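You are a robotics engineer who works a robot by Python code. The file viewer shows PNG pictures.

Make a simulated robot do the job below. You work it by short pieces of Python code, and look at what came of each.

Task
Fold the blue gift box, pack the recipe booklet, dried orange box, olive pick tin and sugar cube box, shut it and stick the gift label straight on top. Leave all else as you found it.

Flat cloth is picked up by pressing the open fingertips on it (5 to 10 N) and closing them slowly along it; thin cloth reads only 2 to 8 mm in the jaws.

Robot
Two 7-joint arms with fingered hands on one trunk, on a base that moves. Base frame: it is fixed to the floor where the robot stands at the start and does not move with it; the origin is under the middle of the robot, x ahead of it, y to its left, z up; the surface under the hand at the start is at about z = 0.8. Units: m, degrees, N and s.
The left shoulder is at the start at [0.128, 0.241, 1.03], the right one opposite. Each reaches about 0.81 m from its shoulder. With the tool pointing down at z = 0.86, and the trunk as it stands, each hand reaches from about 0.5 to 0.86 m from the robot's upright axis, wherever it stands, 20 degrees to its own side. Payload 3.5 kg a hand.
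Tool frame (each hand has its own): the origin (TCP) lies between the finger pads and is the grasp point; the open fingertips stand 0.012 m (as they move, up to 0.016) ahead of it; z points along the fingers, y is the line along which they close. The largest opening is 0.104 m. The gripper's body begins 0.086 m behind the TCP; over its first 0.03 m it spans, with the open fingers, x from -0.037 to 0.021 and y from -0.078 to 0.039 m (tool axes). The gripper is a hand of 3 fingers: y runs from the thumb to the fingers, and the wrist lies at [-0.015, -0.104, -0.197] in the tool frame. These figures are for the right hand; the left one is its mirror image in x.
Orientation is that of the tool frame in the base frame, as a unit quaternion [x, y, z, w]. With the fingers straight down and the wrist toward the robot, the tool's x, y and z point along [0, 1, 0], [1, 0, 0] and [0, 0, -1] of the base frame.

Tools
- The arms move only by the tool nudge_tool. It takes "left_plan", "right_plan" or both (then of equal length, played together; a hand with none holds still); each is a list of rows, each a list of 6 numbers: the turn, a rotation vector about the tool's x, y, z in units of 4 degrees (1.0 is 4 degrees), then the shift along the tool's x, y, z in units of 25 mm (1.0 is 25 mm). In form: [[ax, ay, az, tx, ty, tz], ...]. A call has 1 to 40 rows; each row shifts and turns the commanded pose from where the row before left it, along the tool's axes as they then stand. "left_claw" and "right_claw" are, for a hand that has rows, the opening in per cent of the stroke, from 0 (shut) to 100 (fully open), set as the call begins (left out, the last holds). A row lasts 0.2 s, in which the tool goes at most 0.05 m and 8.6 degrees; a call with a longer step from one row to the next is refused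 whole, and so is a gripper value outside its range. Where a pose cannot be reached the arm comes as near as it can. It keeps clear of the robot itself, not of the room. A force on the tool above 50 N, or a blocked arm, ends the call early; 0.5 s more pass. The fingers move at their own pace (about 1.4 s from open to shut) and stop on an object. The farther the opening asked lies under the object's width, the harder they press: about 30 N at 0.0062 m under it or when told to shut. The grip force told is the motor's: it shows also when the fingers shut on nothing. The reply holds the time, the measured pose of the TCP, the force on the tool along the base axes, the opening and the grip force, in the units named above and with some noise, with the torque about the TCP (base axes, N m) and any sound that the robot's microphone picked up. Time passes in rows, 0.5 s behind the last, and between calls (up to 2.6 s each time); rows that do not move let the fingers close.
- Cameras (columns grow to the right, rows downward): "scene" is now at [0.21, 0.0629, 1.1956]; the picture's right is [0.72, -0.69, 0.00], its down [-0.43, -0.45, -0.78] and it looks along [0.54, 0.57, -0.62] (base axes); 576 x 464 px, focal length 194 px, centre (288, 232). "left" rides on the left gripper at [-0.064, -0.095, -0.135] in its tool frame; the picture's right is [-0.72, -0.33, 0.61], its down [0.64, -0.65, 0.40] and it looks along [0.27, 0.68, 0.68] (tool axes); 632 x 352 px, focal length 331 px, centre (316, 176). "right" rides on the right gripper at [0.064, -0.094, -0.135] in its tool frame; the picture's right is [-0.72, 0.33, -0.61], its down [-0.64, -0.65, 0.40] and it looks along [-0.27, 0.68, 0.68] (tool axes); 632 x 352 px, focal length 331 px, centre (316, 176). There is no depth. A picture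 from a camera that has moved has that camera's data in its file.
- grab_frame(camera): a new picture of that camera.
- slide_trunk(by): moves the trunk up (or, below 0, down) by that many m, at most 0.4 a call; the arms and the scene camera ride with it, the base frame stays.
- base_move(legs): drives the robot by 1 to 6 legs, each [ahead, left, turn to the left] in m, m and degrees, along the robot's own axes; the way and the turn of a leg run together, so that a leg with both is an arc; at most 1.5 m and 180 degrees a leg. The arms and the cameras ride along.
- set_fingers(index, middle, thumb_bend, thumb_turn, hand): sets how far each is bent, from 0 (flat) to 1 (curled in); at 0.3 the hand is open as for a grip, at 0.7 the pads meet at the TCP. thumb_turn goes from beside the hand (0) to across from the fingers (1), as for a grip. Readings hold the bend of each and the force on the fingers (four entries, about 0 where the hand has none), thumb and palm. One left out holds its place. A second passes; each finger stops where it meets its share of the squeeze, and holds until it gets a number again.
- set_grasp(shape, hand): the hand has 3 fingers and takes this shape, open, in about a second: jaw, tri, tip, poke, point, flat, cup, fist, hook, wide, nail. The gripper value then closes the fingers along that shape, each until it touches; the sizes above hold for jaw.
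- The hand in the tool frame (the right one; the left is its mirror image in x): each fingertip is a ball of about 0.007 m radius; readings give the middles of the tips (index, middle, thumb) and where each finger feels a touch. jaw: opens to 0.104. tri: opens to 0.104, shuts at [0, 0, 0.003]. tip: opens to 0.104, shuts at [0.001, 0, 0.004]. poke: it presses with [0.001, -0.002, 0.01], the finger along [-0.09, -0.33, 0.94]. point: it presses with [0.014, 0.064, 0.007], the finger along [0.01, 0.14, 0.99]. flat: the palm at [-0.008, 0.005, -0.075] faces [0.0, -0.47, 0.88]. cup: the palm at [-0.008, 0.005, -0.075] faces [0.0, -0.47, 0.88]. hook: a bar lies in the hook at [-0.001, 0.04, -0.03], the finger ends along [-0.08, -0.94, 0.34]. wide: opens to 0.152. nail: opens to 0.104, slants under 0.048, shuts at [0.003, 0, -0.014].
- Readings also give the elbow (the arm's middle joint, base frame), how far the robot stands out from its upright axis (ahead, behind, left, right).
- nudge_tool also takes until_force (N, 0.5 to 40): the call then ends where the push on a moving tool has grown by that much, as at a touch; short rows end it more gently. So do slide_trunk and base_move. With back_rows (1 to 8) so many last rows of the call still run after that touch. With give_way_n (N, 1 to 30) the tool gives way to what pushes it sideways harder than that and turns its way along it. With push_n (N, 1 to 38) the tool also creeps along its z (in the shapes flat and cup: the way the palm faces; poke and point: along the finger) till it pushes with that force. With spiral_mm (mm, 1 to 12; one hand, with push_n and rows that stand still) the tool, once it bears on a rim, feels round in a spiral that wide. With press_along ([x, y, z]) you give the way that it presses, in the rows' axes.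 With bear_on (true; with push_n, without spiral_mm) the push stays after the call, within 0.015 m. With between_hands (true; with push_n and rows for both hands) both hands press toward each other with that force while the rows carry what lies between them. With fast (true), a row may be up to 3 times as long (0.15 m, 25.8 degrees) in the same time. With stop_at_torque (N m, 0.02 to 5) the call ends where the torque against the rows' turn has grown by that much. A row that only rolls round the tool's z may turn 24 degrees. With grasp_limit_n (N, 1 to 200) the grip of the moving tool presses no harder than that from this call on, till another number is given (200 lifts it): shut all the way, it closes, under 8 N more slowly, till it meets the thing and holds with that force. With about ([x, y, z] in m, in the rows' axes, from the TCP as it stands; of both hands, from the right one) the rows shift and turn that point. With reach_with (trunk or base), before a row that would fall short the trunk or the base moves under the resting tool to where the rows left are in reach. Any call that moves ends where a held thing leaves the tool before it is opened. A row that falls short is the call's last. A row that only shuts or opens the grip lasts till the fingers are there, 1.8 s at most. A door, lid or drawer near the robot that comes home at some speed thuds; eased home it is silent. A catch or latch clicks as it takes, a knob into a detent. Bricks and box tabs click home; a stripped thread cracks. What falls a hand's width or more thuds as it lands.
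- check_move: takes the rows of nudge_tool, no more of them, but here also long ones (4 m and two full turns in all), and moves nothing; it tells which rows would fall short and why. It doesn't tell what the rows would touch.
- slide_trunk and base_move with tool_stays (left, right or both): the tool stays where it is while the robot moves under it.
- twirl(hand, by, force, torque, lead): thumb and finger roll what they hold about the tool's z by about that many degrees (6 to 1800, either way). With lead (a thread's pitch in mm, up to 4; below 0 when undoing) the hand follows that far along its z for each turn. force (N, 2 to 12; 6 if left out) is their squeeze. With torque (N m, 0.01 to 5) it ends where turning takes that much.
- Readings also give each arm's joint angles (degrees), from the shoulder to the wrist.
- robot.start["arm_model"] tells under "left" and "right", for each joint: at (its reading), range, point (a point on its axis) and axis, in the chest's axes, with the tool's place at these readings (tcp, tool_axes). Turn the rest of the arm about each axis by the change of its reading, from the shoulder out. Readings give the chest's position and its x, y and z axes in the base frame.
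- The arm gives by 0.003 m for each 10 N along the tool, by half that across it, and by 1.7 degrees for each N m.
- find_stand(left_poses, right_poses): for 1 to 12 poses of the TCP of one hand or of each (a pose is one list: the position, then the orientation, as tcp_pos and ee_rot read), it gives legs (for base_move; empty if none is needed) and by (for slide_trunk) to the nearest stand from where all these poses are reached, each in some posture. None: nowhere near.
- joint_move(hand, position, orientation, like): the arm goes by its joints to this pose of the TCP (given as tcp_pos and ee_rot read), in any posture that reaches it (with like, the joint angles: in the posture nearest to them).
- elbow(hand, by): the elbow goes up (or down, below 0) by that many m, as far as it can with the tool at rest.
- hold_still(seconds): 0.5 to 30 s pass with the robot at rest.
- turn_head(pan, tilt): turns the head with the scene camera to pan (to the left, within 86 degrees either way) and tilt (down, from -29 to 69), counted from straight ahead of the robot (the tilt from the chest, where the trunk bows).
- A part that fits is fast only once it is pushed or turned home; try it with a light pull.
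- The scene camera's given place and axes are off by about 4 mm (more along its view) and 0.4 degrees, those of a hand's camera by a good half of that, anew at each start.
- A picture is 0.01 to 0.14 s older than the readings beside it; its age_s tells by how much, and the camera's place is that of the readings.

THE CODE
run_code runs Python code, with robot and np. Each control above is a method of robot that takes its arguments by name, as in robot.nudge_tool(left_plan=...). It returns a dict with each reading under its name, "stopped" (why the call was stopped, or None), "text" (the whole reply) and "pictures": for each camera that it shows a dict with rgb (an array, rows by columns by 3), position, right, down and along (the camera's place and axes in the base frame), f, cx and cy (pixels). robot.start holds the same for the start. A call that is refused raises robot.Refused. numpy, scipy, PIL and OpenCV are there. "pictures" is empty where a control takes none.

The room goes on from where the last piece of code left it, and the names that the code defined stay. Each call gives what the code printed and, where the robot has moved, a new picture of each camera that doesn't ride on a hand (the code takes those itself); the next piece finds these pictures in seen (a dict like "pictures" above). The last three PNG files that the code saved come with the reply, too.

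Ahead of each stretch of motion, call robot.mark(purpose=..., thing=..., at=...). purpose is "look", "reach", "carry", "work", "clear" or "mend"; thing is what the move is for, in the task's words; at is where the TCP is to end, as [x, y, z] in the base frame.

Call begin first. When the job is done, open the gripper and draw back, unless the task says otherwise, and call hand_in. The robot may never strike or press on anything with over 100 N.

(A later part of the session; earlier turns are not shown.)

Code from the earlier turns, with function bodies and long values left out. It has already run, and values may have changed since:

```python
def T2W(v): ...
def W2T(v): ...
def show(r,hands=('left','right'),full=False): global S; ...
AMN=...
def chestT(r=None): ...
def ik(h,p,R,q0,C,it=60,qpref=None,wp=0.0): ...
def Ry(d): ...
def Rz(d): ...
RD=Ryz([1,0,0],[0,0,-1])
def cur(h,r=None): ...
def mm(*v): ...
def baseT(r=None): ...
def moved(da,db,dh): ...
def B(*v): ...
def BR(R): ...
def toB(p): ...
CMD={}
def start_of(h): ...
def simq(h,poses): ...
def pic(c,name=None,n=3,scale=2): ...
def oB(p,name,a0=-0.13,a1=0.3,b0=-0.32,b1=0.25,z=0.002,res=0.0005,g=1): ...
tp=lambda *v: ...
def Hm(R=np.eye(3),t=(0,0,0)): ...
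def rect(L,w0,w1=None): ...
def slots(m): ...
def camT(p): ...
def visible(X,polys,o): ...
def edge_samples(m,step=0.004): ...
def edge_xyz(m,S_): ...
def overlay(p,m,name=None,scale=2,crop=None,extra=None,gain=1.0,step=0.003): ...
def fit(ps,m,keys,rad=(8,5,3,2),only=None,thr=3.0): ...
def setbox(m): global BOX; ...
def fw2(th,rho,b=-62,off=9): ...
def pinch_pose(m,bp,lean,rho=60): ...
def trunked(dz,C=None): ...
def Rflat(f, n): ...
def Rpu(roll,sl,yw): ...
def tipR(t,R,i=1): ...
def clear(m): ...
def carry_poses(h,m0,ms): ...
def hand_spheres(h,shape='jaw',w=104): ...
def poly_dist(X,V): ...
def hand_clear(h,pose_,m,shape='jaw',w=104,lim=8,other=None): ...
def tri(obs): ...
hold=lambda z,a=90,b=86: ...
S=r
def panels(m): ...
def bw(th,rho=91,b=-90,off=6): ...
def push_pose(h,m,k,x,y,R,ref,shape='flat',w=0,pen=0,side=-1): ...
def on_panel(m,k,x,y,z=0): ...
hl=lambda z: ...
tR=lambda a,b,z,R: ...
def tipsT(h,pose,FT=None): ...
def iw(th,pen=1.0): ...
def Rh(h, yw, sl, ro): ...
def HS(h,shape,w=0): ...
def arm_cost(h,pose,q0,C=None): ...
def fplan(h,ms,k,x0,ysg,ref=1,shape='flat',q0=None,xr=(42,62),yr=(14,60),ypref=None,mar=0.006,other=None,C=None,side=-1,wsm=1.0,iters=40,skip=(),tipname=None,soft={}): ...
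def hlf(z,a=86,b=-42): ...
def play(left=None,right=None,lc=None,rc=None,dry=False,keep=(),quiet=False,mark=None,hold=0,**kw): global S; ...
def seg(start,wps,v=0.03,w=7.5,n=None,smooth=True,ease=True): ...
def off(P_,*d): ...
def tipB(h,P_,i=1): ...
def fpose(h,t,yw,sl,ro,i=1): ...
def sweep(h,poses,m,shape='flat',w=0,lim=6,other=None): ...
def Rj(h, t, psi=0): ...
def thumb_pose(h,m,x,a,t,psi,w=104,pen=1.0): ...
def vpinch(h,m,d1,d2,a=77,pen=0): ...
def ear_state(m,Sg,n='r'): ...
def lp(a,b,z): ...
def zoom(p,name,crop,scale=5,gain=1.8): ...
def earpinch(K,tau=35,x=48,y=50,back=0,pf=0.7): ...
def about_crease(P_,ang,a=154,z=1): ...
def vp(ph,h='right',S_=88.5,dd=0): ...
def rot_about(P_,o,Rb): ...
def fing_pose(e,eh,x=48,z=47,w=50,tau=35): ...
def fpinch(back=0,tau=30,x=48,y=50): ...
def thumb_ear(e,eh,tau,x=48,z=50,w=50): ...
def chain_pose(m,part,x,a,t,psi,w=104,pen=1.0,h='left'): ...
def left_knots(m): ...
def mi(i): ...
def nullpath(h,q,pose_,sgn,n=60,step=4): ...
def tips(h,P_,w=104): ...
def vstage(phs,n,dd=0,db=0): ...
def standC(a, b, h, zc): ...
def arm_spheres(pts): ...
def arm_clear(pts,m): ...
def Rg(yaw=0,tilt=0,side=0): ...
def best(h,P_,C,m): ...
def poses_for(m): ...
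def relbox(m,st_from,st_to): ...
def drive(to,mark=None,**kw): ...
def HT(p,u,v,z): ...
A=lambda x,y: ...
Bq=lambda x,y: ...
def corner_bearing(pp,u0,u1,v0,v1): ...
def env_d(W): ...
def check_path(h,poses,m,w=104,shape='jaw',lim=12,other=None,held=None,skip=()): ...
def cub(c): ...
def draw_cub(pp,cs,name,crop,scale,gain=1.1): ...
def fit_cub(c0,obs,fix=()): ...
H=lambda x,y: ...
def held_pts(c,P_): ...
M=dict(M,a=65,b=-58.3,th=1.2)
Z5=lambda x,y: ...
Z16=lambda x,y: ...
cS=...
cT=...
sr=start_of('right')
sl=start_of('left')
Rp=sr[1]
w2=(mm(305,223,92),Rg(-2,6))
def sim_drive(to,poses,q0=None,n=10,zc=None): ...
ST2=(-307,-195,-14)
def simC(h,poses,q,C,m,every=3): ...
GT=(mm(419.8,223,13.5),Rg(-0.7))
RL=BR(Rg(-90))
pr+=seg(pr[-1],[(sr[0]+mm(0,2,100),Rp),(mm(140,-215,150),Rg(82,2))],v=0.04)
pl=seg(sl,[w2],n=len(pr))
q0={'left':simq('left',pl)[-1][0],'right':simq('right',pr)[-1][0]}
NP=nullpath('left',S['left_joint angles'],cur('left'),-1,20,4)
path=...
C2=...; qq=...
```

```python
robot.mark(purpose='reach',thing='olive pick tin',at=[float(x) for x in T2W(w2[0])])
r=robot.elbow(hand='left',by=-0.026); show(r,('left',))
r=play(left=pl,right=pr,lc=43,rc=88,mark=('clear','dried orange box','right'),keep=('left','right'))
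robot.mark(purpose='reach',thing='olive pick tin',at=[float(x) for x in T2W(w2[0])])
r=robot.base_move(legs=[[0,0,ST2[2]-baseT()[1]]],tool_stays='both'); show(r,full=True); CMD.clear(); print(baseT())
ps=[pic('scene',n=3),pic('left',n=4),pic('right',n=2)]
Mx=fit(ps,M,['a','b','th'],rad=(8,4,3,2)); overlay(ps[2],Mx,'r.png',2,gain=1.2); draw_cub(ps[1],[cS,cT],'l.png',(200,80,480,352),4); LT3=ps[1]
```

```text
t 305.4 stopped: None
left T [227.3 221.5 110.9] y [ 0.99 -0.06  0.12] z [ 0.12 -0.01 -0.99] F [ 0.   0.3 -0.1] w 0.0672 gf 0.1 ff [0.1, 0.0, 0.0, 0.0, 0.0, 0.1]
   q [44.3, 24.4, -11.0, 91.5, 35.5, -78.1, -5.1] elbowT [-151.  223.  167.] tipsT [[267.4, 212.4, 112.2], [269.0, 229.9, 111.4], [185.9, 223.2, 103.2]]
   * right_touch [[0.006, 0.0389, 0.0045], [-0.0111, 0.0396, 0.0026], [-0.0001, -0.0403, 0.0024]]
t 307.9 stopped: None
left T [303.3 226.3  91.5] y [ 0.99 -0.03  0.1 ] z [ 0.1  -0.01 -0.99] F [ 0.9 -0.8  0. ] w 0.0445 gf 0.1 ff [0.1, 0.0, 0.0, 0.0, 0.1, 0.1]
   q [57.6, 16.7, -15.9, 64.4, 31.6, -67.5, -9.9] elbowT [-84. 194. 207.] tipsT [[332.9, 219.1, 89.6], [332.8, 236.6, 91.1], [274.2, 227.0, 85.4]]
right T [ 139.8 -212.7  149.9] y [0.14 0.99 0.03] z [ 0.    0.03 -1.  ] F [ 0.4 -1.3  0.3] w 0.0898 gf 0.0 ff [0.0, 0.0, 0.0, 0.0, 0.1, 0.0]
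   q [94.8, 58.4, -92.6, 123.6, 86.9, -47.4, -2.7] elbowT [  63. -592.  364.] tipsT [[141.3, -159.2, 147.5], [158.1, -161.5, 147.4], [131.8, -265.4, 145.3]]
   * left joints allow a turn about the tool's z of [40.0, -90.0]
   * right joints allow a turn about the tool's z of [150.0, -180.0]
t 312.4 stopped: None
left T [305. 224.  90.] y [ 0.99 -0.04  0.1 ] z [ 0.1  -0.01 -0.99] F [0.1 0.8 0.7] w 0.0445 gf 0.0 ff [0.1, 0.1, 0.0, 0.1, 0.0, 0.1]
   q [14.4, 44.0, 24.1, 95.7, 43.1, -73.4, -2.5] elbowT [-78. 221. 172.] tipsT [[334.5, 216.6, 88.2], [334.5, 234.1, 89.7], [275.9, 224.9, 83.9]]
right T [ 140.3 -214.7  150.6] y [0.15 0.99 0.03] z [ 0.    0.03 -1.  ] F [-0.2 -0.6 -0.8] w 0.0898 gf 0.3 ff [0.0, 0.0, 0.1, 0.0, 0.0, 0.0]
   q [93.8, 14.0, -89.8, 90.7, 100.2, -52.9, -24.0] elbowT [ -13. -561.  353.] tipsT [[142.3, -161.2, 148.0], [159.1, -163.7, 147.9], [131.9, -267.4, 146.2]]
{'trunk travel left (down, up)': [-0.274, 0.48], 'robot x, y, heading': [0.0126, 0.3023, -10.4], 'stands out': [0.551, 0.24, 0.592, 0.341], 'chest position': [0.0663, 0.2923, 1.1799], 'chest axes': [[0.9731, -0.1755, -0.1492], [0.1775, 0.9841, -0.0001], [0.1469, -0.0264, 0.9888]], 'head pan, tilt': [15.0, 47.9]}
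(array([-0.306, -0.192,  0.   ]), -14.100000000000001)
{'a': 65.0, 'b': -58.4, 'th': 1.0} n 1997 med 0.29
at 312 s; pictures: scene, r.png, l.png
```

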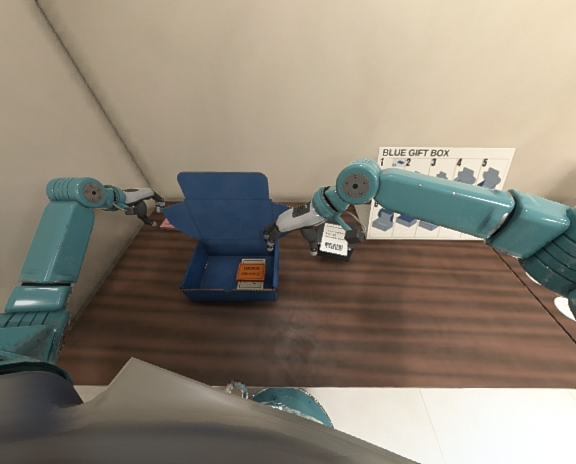

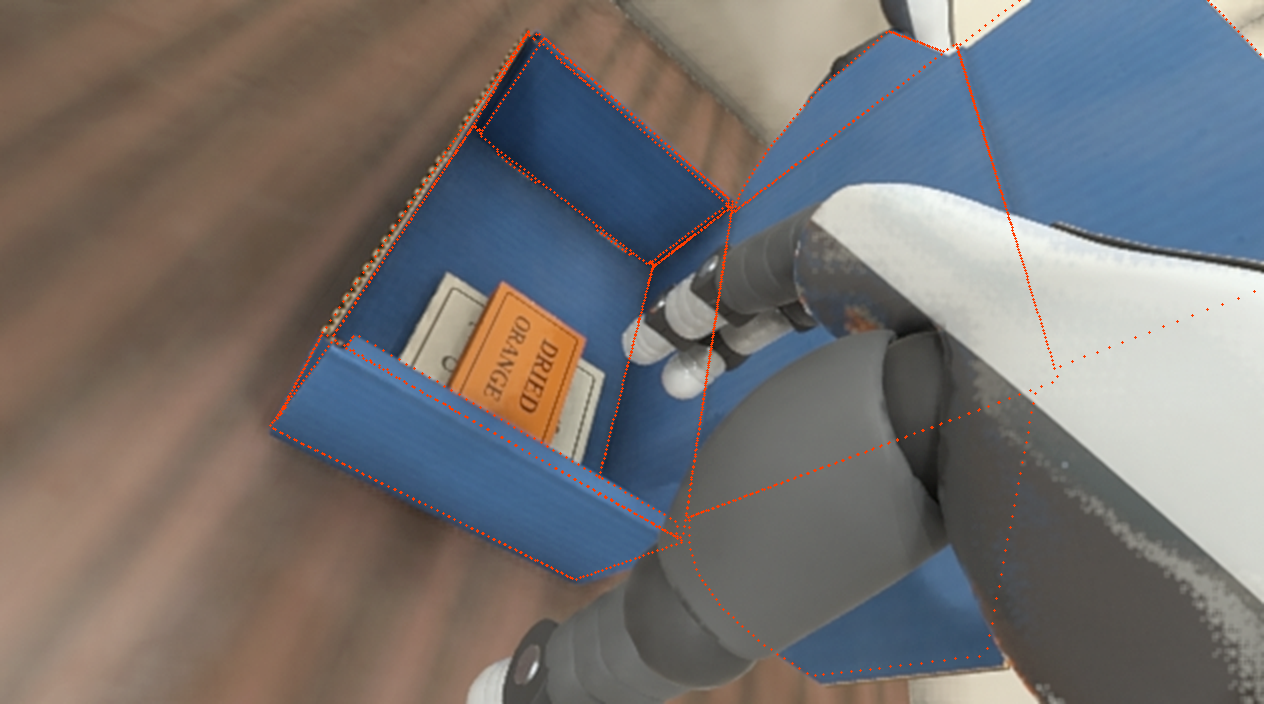

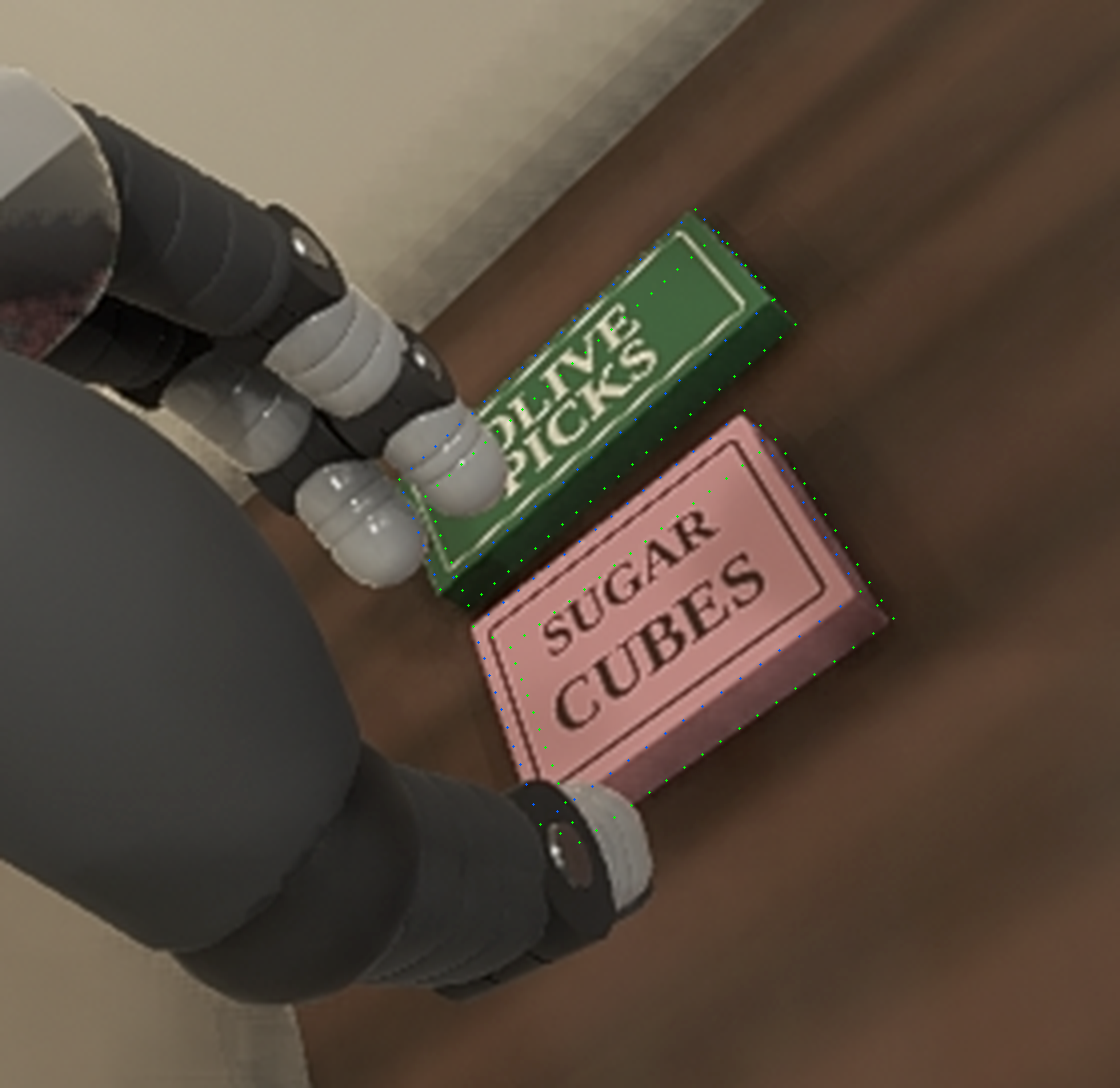

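```python
M=dict(Mx); setbox(M)
sl=start_of('left'); GT=(mm(419.6,224,13.5),Rg(-0.7))
pl=seg(sl,[(mm(408,224,66),Rg(-0.7,1)),(mm(419.6,224,30),GT[1])],v=0.035)
check_path('left',pl,M,45,lim=15)
r=play(left=pl,mark=('reach','olive pick tin','left'),keep=('left',),grasp_limit_n=16)
LT4=pic('left',n=3); draw_cub(LT4,[cS,cT],'l.png',(200,80,480,352),4)
```

```text
left model: err 0.0000 q [ 52.  39.   0.  45.  37. -59. -16.] elbow [ 46. 165. 227.] wrist [315. 240. 227.]
t 314.0 stopped: None
left T [419.2 224.2  31.5] y [ 1.   -0.01  0.  ] z [ 0. -0. -1.] F [-0.4  0.4  0.3] w 0.0445 gf 0.0 ff [0.0, 0.0, 0.0, 0.1, 0.0, 0.0]
   q [52.0, 39.4, 0.6, 45.2, 37.0, -59.6, -16.1] elbowT [ 48. 167. 224.] tipsT [[448.6, 217.5, 26.6], [448.3, 235.0, 28.2], [389.6, 224.4, 28.4]]
   * left joints allow a turn about the tool's z of [20.0, -70.0]
at 314 s; pictures: scene, l.png
```

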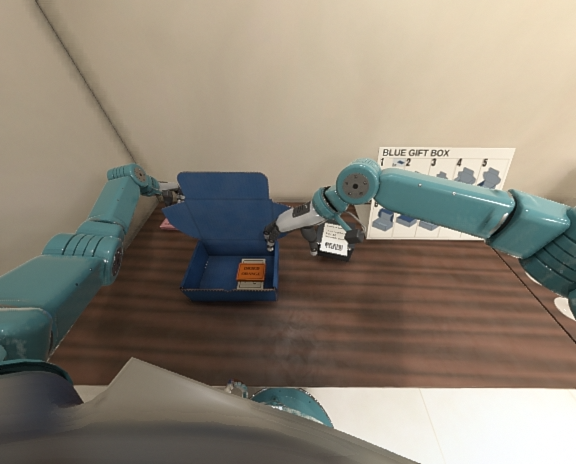

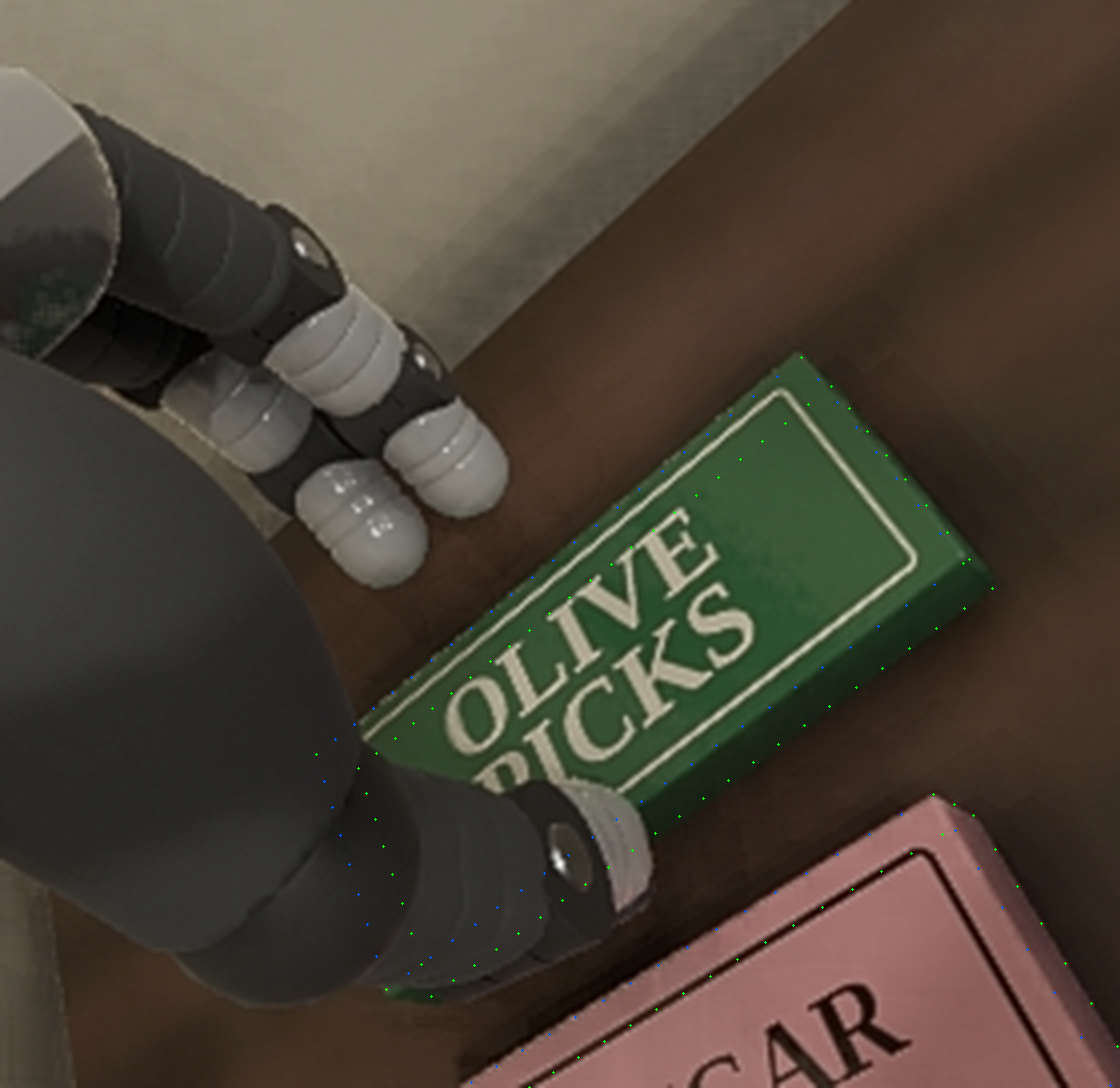

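```python
GT=(mm(420.6,224,11),Rg(-0.7))
r=play(left=seg(start_of('left'),[GT],n=4),mark=('reach','olive pick tin','left'),keep=('left',))
r=play(left=[GT]*4,lc=0,grasp_limit_n=16,mark=('reach','olive pick tin','left'),keep=('left',))
LT4=pic('left',n=2); draw_cub(LT4,[cS,cT],'l.png',(200,80,480,352),3)
```

```text
t 315.1 stopped: None
left T [420.3 224.6  12.6] y [ 1.   -0.01  0.  ] z [ 0. -0. -1.] F [-0.2  0.6 -0.1] w 0.0445 gf 0.1 ff [0.0, 0.0, 0.1, 0.0, 0.0, 0.0]
   q [52.6, 38.3, 0.5, 40.8, 37.2, -55.9, -18.3] elbowT [ 48. 158. 228.] tipsT [[449.6, 217.9, 7.8], [449.3, 235.4, 9.3], [390.7, 224.8, 9.4]]
   * left joints allow a turn about the tool's z of [10.0, -70.0]
t 316.5 stopped: None
left T [420.4 224.4  12.5] y [ 1.   -0.01  0.  ] z [ 0. -0. -1.] F [-0.  -0.2 -0.4] w 0.0358 gf 15.8 ff [9.5, 4.6, 0.1, 0.0, 14.0, 0.1]
   q [52.6, 38.3, 0.5, 40.8, 37.1, -55.9, -18.3] elbowT [ 48. 158. 228.] tipsT [[444.3, 218.1, 8.9], [444.7, 234.9, 9.6], [395.1, 224.8, 9.4]]
   * left_mean force [0.23, -0.13, 0.04]
   * left_touch [[-0.006, 0.0197, 0.0037], [0.0119, 0.0186, 0.0027], [0.0001, -0.0205, 0.0019]]
   * right_mean force [-0.31, 0.16, -0.05]
   * left joints allow a turn about the tool's z of [10.0, -70.0]
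at 317 s; pictures: scene, l.png
```

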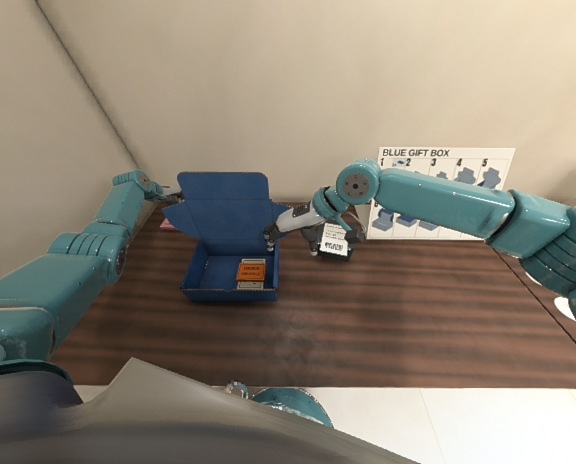

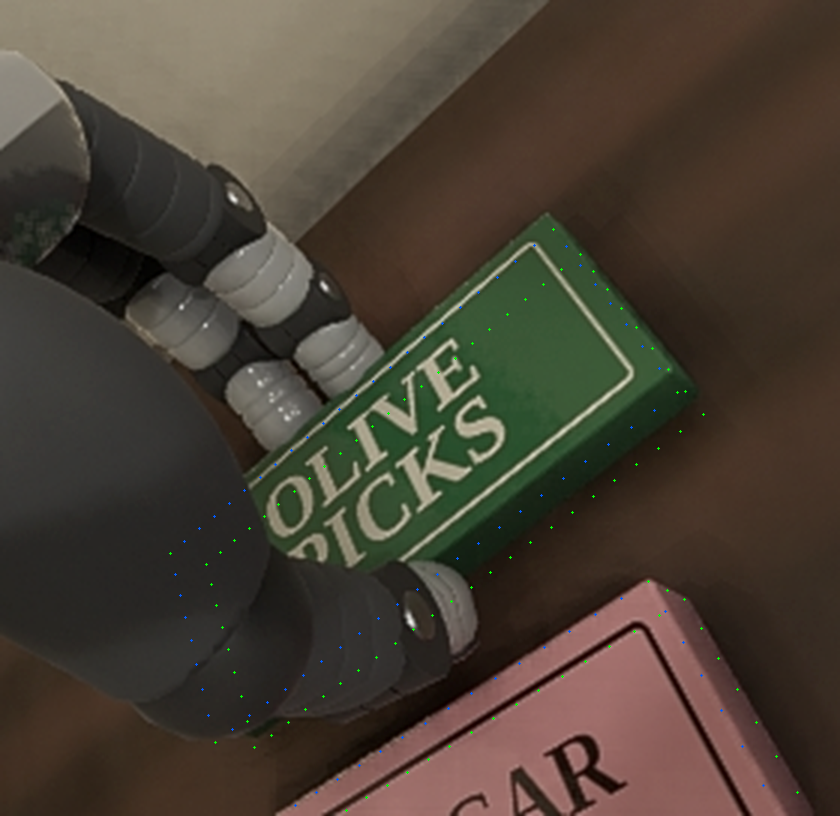

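```python
hT=held_pts([420.6,225,0,39.3,99.4,10.1],cur('left')); RL=BR(Rg(-90))
pl=[(GT[0]+mm(0,0,7),GT[1])]; pl+=seg(pl[-1],[(mm(416,223,72),GT[1]),(mm(310,216,120),Rg(-5)),(mm(195,192,134),Rg(-28)),(B(76,170,136),Rz(28)@RL),(B(72,68,134),RL),(B(72,55,108),RL),(B(72,55,38),RL)],v=0.045,w=8)
pl+=[(B(72,55,22),RL),(B(72,55,16),RL),(B(72,55,13.5),RL)]
print(len(pl)); check_path('left',pl,M,39,held=hT,lim=12,other=('right',cur('right'),'jaw',90))
r=play(left=pl,mark=('carry','olive pick tin','left'),keep=('left',))
ps=[pic('scene',n=2),pic('left',n=2),pic('right',n=2)]
Mx=fit(ps,M,['a','b','th'],rad=(8,4,3,2)); overlay(ps[1],Mx,'l.png',2,gain=1.2)
```

```text
22
left model: err 0.0000 q [  8.  43.   0. 112.  77. -86. -57.] elbow [-100.  217.  157.] wrist [149. 103. 212.]
  0 [421. 224.  18.] {'env-indextip': 6, 'held-env': 5}
  18 [136.  -2.  39.] {'Pl-thumb': 8, 'Il-thumb': 8}
  19 [136.  -2.  23.] {'env-indextip': 11, 'base-indextip': 9, 'EFl-thumb': 11, 'Pl-thumb': 8, 'Il-thumb': 6, 'held-env': 10, 'held-base': 8}
  20 [136.  -2.  17.] {'env-indextip': 5, 'base-indextip': 2, 'EFl-thumb': 11, 'Pl-thumb': 9, 'Il-thumb': 6, 'held-env': 4, 'held-base': 2}
  21 [136.  -2.  15.] {'env-indextip': 3, 'base-indextip': 0, 'EFl-thumb': 11, 'Pl-thumb': 10, 'Il-thumb': 6, 'held-env': 2, 'held-base': 0}
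t 321.2 stopped: None
left T [136.1  -1.   15.7] y [ 0.02 -1.   -0.01] z [ 0.    0.01 -1.  ] F [0.6 0.3 0.2] w 0.0356 gf 15.9 ff [9.5, 4.3, 0.1, 0.0, 13.8, 0.0]
   q [8.0, 44.9, -0.8, 111.8, 77.7, -83.9, -56.5] elbowT [-99. 225. 167.] tipsT [[130.6, -25.1, 11.9], [147.4, -25.0, 12.7], [134.5, 24.3, 13.6]]
   * left_touch [[-0.0055, 0.0202, 0.0041], [0.0113, 0.0188, 0.0032], [-0.0001, -0.0199, 0.0035]]
   * left joints allow a turn about the tool's z of [160.0, -130.0]
{'a': 65.0, 'b': -58.7, 'th': 0.8} n 1985 med 0.33
at 321 s; pictures: scene, l.png
```

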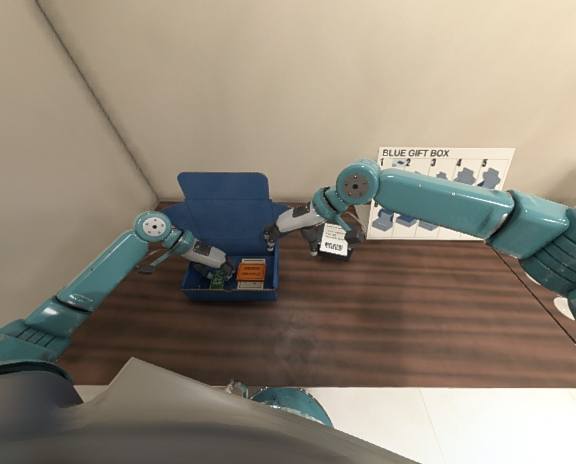

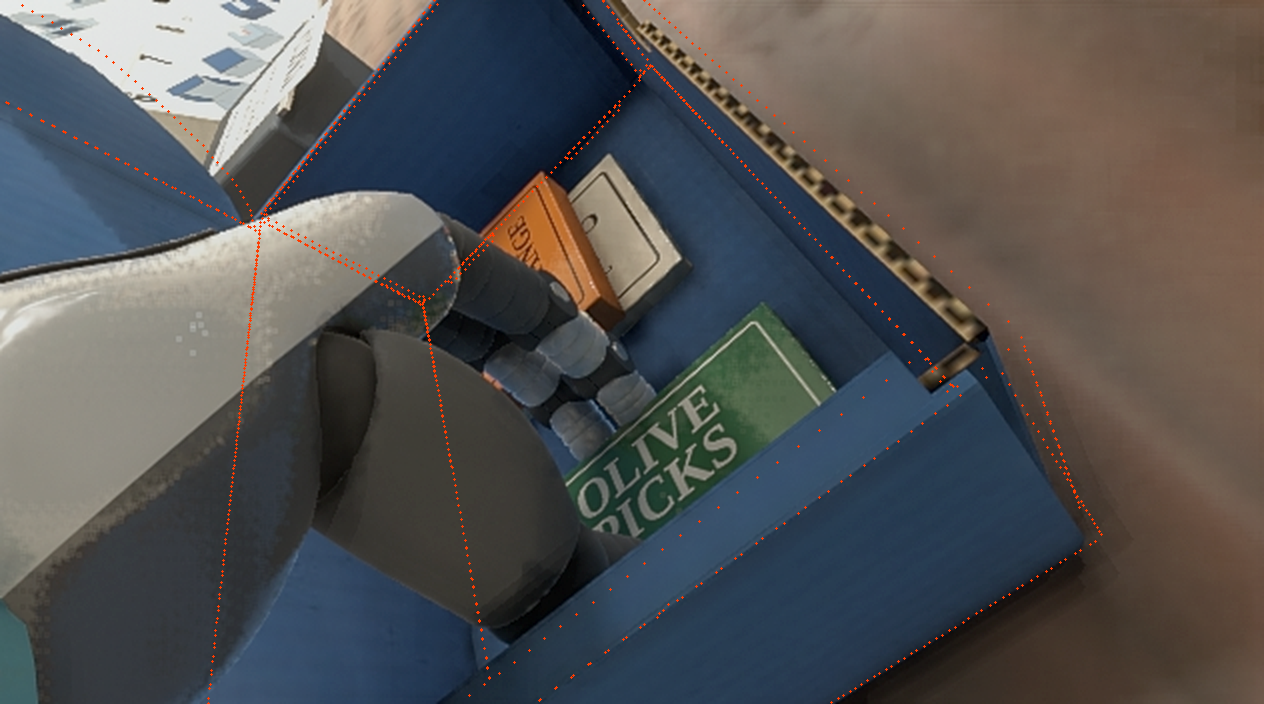

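```python
sl=start_of('left'); GS=(mm(355.6,231.5,12.5),Rg(-3.1))
pl=[off(sl,0,0,-0.8),off(sl,0,0,-0.8),off(sl,0,-1,4)]; pl+=seg(pl[-1],[(B(72,52,100),RL),(B(72,90,116),RL),(B(78,175,118),Rz(30)@RL),(mm(205,198,114),Rg(-26)),(mm(335,228,85),Rg(-5)),(mm(355.6,231.5,45),GS[1]),(mm(355.6,231.5,16),GS[1])],v=0.045,w=8)+[GS]
print(len(pl)); check_path('left',pl,M,62,lim=10,other=('right',cur('right'),'jaw',90))
r=play(left=pl,lc=60,mark=('reach','sugar cube box','left'),keep=('left',))
ps=[pic('scene',n=2),pic('left',n=2),pic('right',n=2)]
Mx=fit(ps,M,['a','b','th'],rad=(8,4,3,2)); draw_cub(ps[1],[cS],'l.png',(200,80,480,352),3); overlay(ps[2],Mx,'r.png',2,gain=1.2)
```

```text
21
left model: err 0.0000 q [ 30.  47.   3.  68.  47. -61.  -8.] elbow [-25. 213. 196.] wrist [252. 252. 210.]
  0 [136.  -2.  14.] {'env-indextip': 2, 'base-indextip': 0, 'Il-thumb': 6}
  1 [136.  -2.  14.] {'env-indextip': 2, 'base-indextip': 0, 'Il-thumb': 6}
  2 [136.  -3.  19.] {'env-indextip': 7, 'base-indextip': 4, 'Il-thumb': 7}
  11 [157. 156. 118.] {'Dl-middle': 5}
  19 [356. 232.  16.] {'env-indextip': 4}
  20 [356. 232.  12.] {'env-indextip': 0}
t 327.0 stopped: None
left T [355.3 231.6  14.1] y [ 1.   -0.05 -0.  ] z [-0. -0. -1.] F [-0.4 -0.4  0.6] w 0.0627 gf 0.0 ff [0.1, 0.0, 0.0, 0.0, 0.0, 0.0]
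   q [30.1, 45.4, 5.2, 67.6, 45.3, -61.8, -9.7] elbowT [-24. 209. 192.] tipsT [[393.6, 223.9, 10.1], [394.1, 240.3, 10.0], [317.3, 234.4, 11.0]]
   * left joints allow a turn about the tool's z of [40.0, -110.0]
{'a': 65.0, 'b': -58.3, 'th': 1.0} n 2018 med 0.29
at 327 s; pictures: scene, l.png, r.png
```

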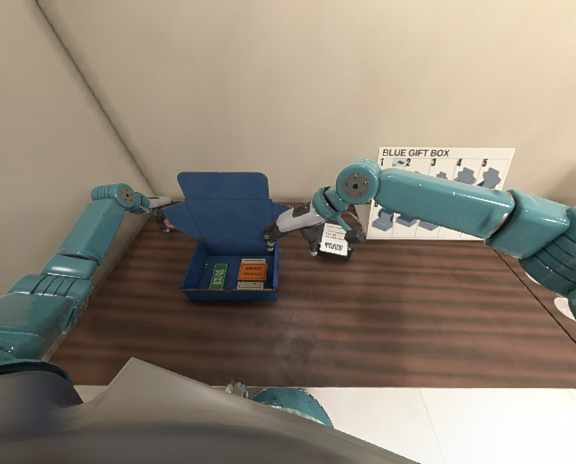

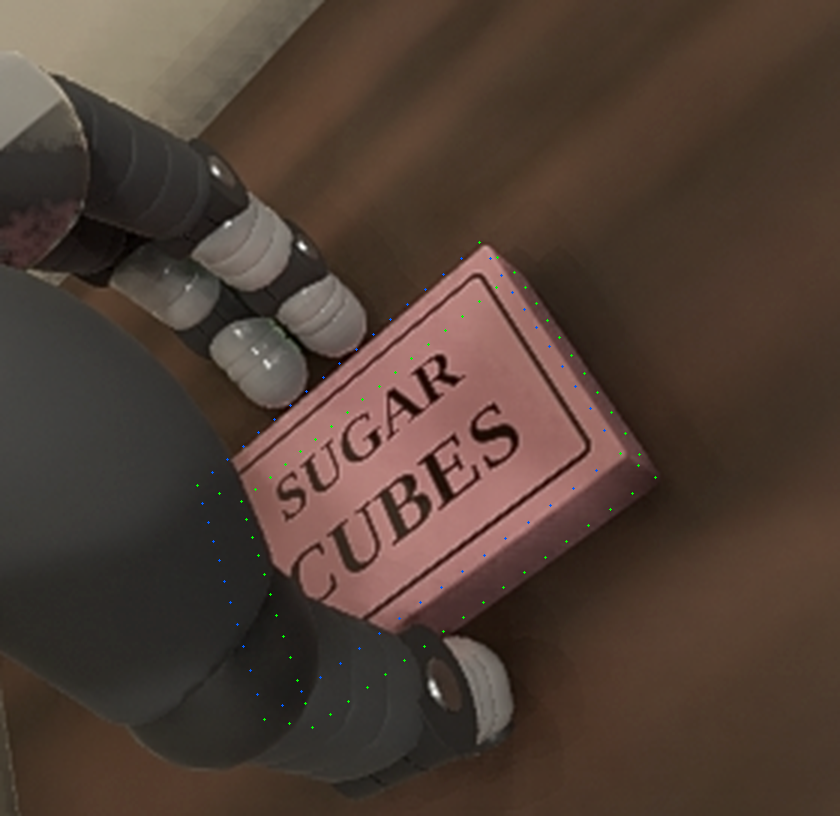

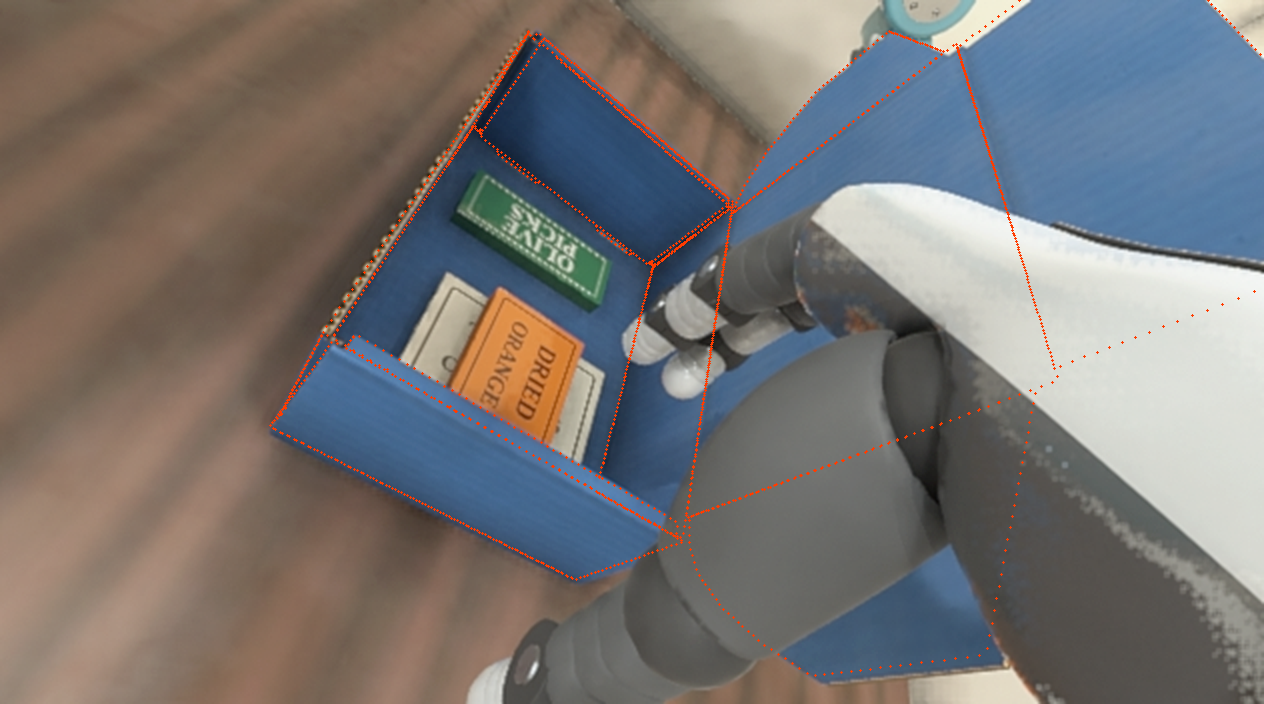

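```python
M=dict(Mx); setbox(M); RP=ps[2]
tc=np.array([toB(mm(*HT(RP,*H(*x),14.5))) for x in ((481,173),(611,260),(601,299),(456,209))]); print(np.round(tc),np.round(tc.mean(0),1))
sl=start_of('left'); GS=(sl[0]+mm(-0.5,0,-0.8),sl[1])
r=play(left=[GS]*4,lc=0,grasp_limit_n=16,mark=('reach','sugar cube box','left'),keep=('left',))
hS=held_pts([355,231.5,-3.1,50,75.3,12.8],cur('left')); tb=tc.mean(0)[1]-1
pl=[(GS[0]+mm(0,0,7),GS[1])]; pl+=seg(pl[-1],[(mm(350,231,70),GS[1]),(mm(290,222,118),Rg(-7)),(mm(190,200,130),Rg(-28)),(B(72,174,130),Rz(28)@RL),(B(66,68,128),RL),(B(66,tb,104),RL),(B(66,tb,48),RL)],v=0.045,w=8)
pl+=[(B(66,tb,32),RL),(B(66,tb,26),RL),(B(66,tb,23.5),RL)]
print(len(pl)); check_path('left',pl,M,50,held=hS,lim=12,other=('right',cur('right'),'jaw',90))
```

```text
[[ 18.  72.  13.]
 [115.  80.  13.]
 [117.  44.  13.]
 [ 16.  35.  13.]] [66.3 57.9 13.2]
t 328.7 stopped: None
left T [354.5 232.1  12.4] y [ 1.   -0.05 -0.  ] z [-0. -0. -1.] F [0.  0.4 0.7] w 0.0429 gf 15.8 ff [9.5, 5.5, 0.0, 0.1, 15.0, 0.1]
   q [29.9, 45.4, 5.3, 67.7, 45.3, -61.8, -9.6] elbowT [-22. 210. 189.] tipsT [[381.9, 225.0, 8.1], [384.0, 241.1, 8.0], [323.9, 234.0, 9.8]]
   * left_mean force [0.05, -0.16, 0.32]
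   * left_touch [[-0.0064, 0.0233, 0.0032], [0.0115, 0.0239, 0.004], [-0.0002, -0.0255, 0.0035]]
   * right_mean force [0.1, 0.25, 0.09]
   * left joints allow a turn about the tool's z of [40.0, -110.0]
21
left model: err 0.0000 q [  7.  50.  -3. 114.  81. -80. -54.] elbow [-98. 241. 182.] wrist [143. 104. 222.]
  0 [355. 232.  19.] {'env-indextip': 6, 'held-env': 6}
  17 [130.  -0.  49.] {'Pl-thumb': 8, 'Il-thumb': 8}
  18 [130.  -0.  33.] {'Sl-thumb': 11, 'Pl-thumb': 5, 'Il-thumb': 5}
  19 [130.  -0.  27.] {'EFl-thumb': 10, 'Sl-thumb': 11, 'Pl-thumb': 5, 'Il-thumb': 5}
  20 [130.  -0.  25.] {'base-indextip': 10, 'EFl-thumb': 9, 'Sl-thumb': 11, 'Pl-thumb': 6, 'Il-thumb': 5, 'held-base': 9}
at 329 s; pictures: scene
```

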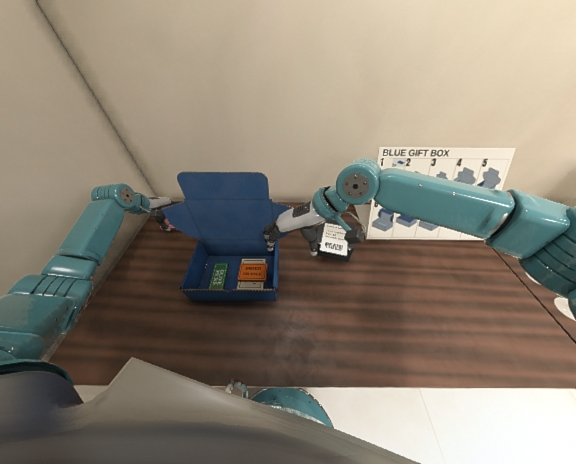

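```python
def Rt(t,yaw=0): return BR(Rz(yaw)@Ry(-t)@RD)
def tuck_pt(m,x,y,z=0): return on_panel(m,'T',x,y,z)
print(np.round(toB(tuck_pt(M,0,0)),1),np.round(toB(tuck_pt(M,74,0)),1),np.round(toB(tuck_pt(M,0,10,5)),1))
sr=start_of('right')
hovT=(tuck_pt(M,96,-10)-Rt(22)@mm(0,0,3),Rt(22))
pr=seg(sr,[(mm(140,-200,250),Rg(55,10)),(mm(165,-120,335),Rg(18,20)),hovT],n=len(pl)-2); pr+=[pr[-1]]*2
ins=seg(hovT,[(tuck_pt(M,10,-10)-Rt(22)@mm(0,0,3),Rt(22))],v=0.02)
cre=tuck_pt(M,0,0); rot=[rot_about(ins[-1],cre,Ry(-a_)) for a_ in np.arange(4,43,4.)]
print(np.round(rot[-1][1][:,2],2))
n0=len(pr)+len(ins)
check_path('right',pr+ins+rot,lambda i: dict(M,T=max(0,(i-n0+1)*4.)),26,lim=8,other=lambda i:('left',pl[min(i,len(pl)-1)],'jaw',50))
play(left=pl,right=pr,dry=True)
```

```text
[157.1   0.  231. ] [158.1   0.  305. ] [152.1  10.  231. ]
[ 0.88  0.01 -0.47]
right model: err 0.0274 q [  76.  -23. -100.   82.  -29.  -93.   94.] elbow [ -20. -363.  272.] wrist [-10. -85. 242.]
  16 [201. -83. 334.] {'j2': -17}
  17 [216. -71. 332.] {'j2': -22}
  18 [222. -66. 331.] {'j2': -23}
  19 [222. -66. 331.] {'j2': -23}
  20 [222. -66. 331.] {'j2': -23}
  21 [222. -66. 322.] {'j2': -23}
  22 [222. -66. 304.] {'j2': -23}
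  23 [222. -66. 287.] {'j2': -23}
  24 [222. -66. 270.] {'j2': -23}
  25 [221. -66. 253.] {'T-index': 5, 'j2': -23}
  26 [221. -66. 245.] {'T-index': 1, 'j2': -23}
  27 [220. -66. 245.] {'T-index': 1, 'j2': -23}
  28 [219. -66. 245.] {'T-index': 1, 'j2': -23}
  29 [219. -66. 245.] {'T-index': 1, 'j2': -23}
  30 [218. -66. 244.] {'T-index': 1, 'j2': -23}
  31 [217. -66. 244.] {'T-index': 1, 'j2': -23}
  32 [216. -66. 244.] {'T-index': 1, 'j2': -23}
  33 [215. -66. 243.] {'T-index': 1, 'j2': -23}
  34 [215. -66. 243.] {'T-index': 1, 'j2': -23}
  35 [214. -66. 242.] {'L-thumbtip': 7, 'T-index': 1, 'j2': -23}
  36 [213. -66. 241.] {'L-thumbtip': 7, 'T-index': 1, 'j2': -23}
left model: err 0.0000 q [  7.  50.  -3. 114.  81. -80. -54.] elbow [-98. 241. 182.] wrist [143. 104. 222.]
right model: err 0.0263 q [120. -23. -90.  71.  53. -80.  86.] elbow [ -16. -363.  475.] wrist [ 61. -94. 479.]
CHECK 21 rows: right hand would fall short: row 19 (row 19: joint 2 at its end (1 is at the shoulder); short by 0.005 m and 1.0 degrees; no clear posture reaches the last pose from here; it does with the base 0.071 m ahead and 0.071 to the left; it does with the tool turned by [9.0, 11.0, 4.0] degrees about the base axes; with reach_with the robot looks for a place from which the rows are in reach)
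left fingertips at the last pose, as now bent (base frame): [[0.431, 0.494, 0.822], [0.448, 0.495, 0.822], [0.432, 0.553, 0.823]]
right fingertips at the last pose, as now bent (base frame): [[0.582, 0.474, 1.147], [0.583, 0.457, 1.147], [0.483, 0.459, 1.108]]
at 329 s; pictures: scene
```

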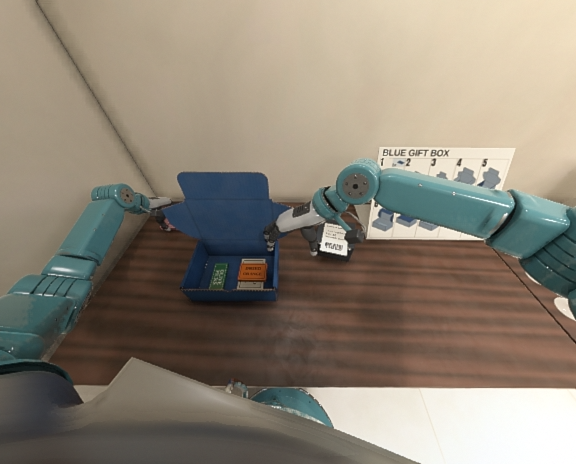

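```python
r=play(left=pl,mark=('carry','sugar cube box','left'),keep=('left',))
ps=[pic('scene',n=2),pic('left',n=2),pic('right',n=2)]
Mx=fit(ps,M,['a','b','th'],rad=(8,4,3,2)); overlay(ps[1],Mx,'l.png',2,gain=1.2); zoom(ps[2],'r.png',(130,0,430,290),3,1.2)
```

```text
t 333.1 stopped: None
left T [130.9  -1.2  28.1] y [ 0.02 -1.    0.  ] z [ 0. -0. -1.] F [-1.   0.2  4.6] w 0.0427 gf 16.3 ff [9.7, 6.0, 0.1, 0.0, 16.1, 0.0]
   q [7.2, 46.7, 0.3, 114.3, 79.5, -84.0, -54.6] elbowT [-102.  228.  168.] tipsT [[125.8, -29.0, 23.8], [142.0, -30.1, 23.8], [131.4, 29.7, 25.1]]
   * left_touch [[-0.0059, 0.0239, 0.0042], [0.0114, 0.0239, 0.0042], [0.0013, -0.0261, 0.0033]]
   * left joints allow a turn about the tool's z of [170.0, -150.0]
{'a': 64.9, 'b': -58.1, 'th': 0.9} n 2001 med 0.28
at 333 s; pictures: scene, l.png, r.png
```

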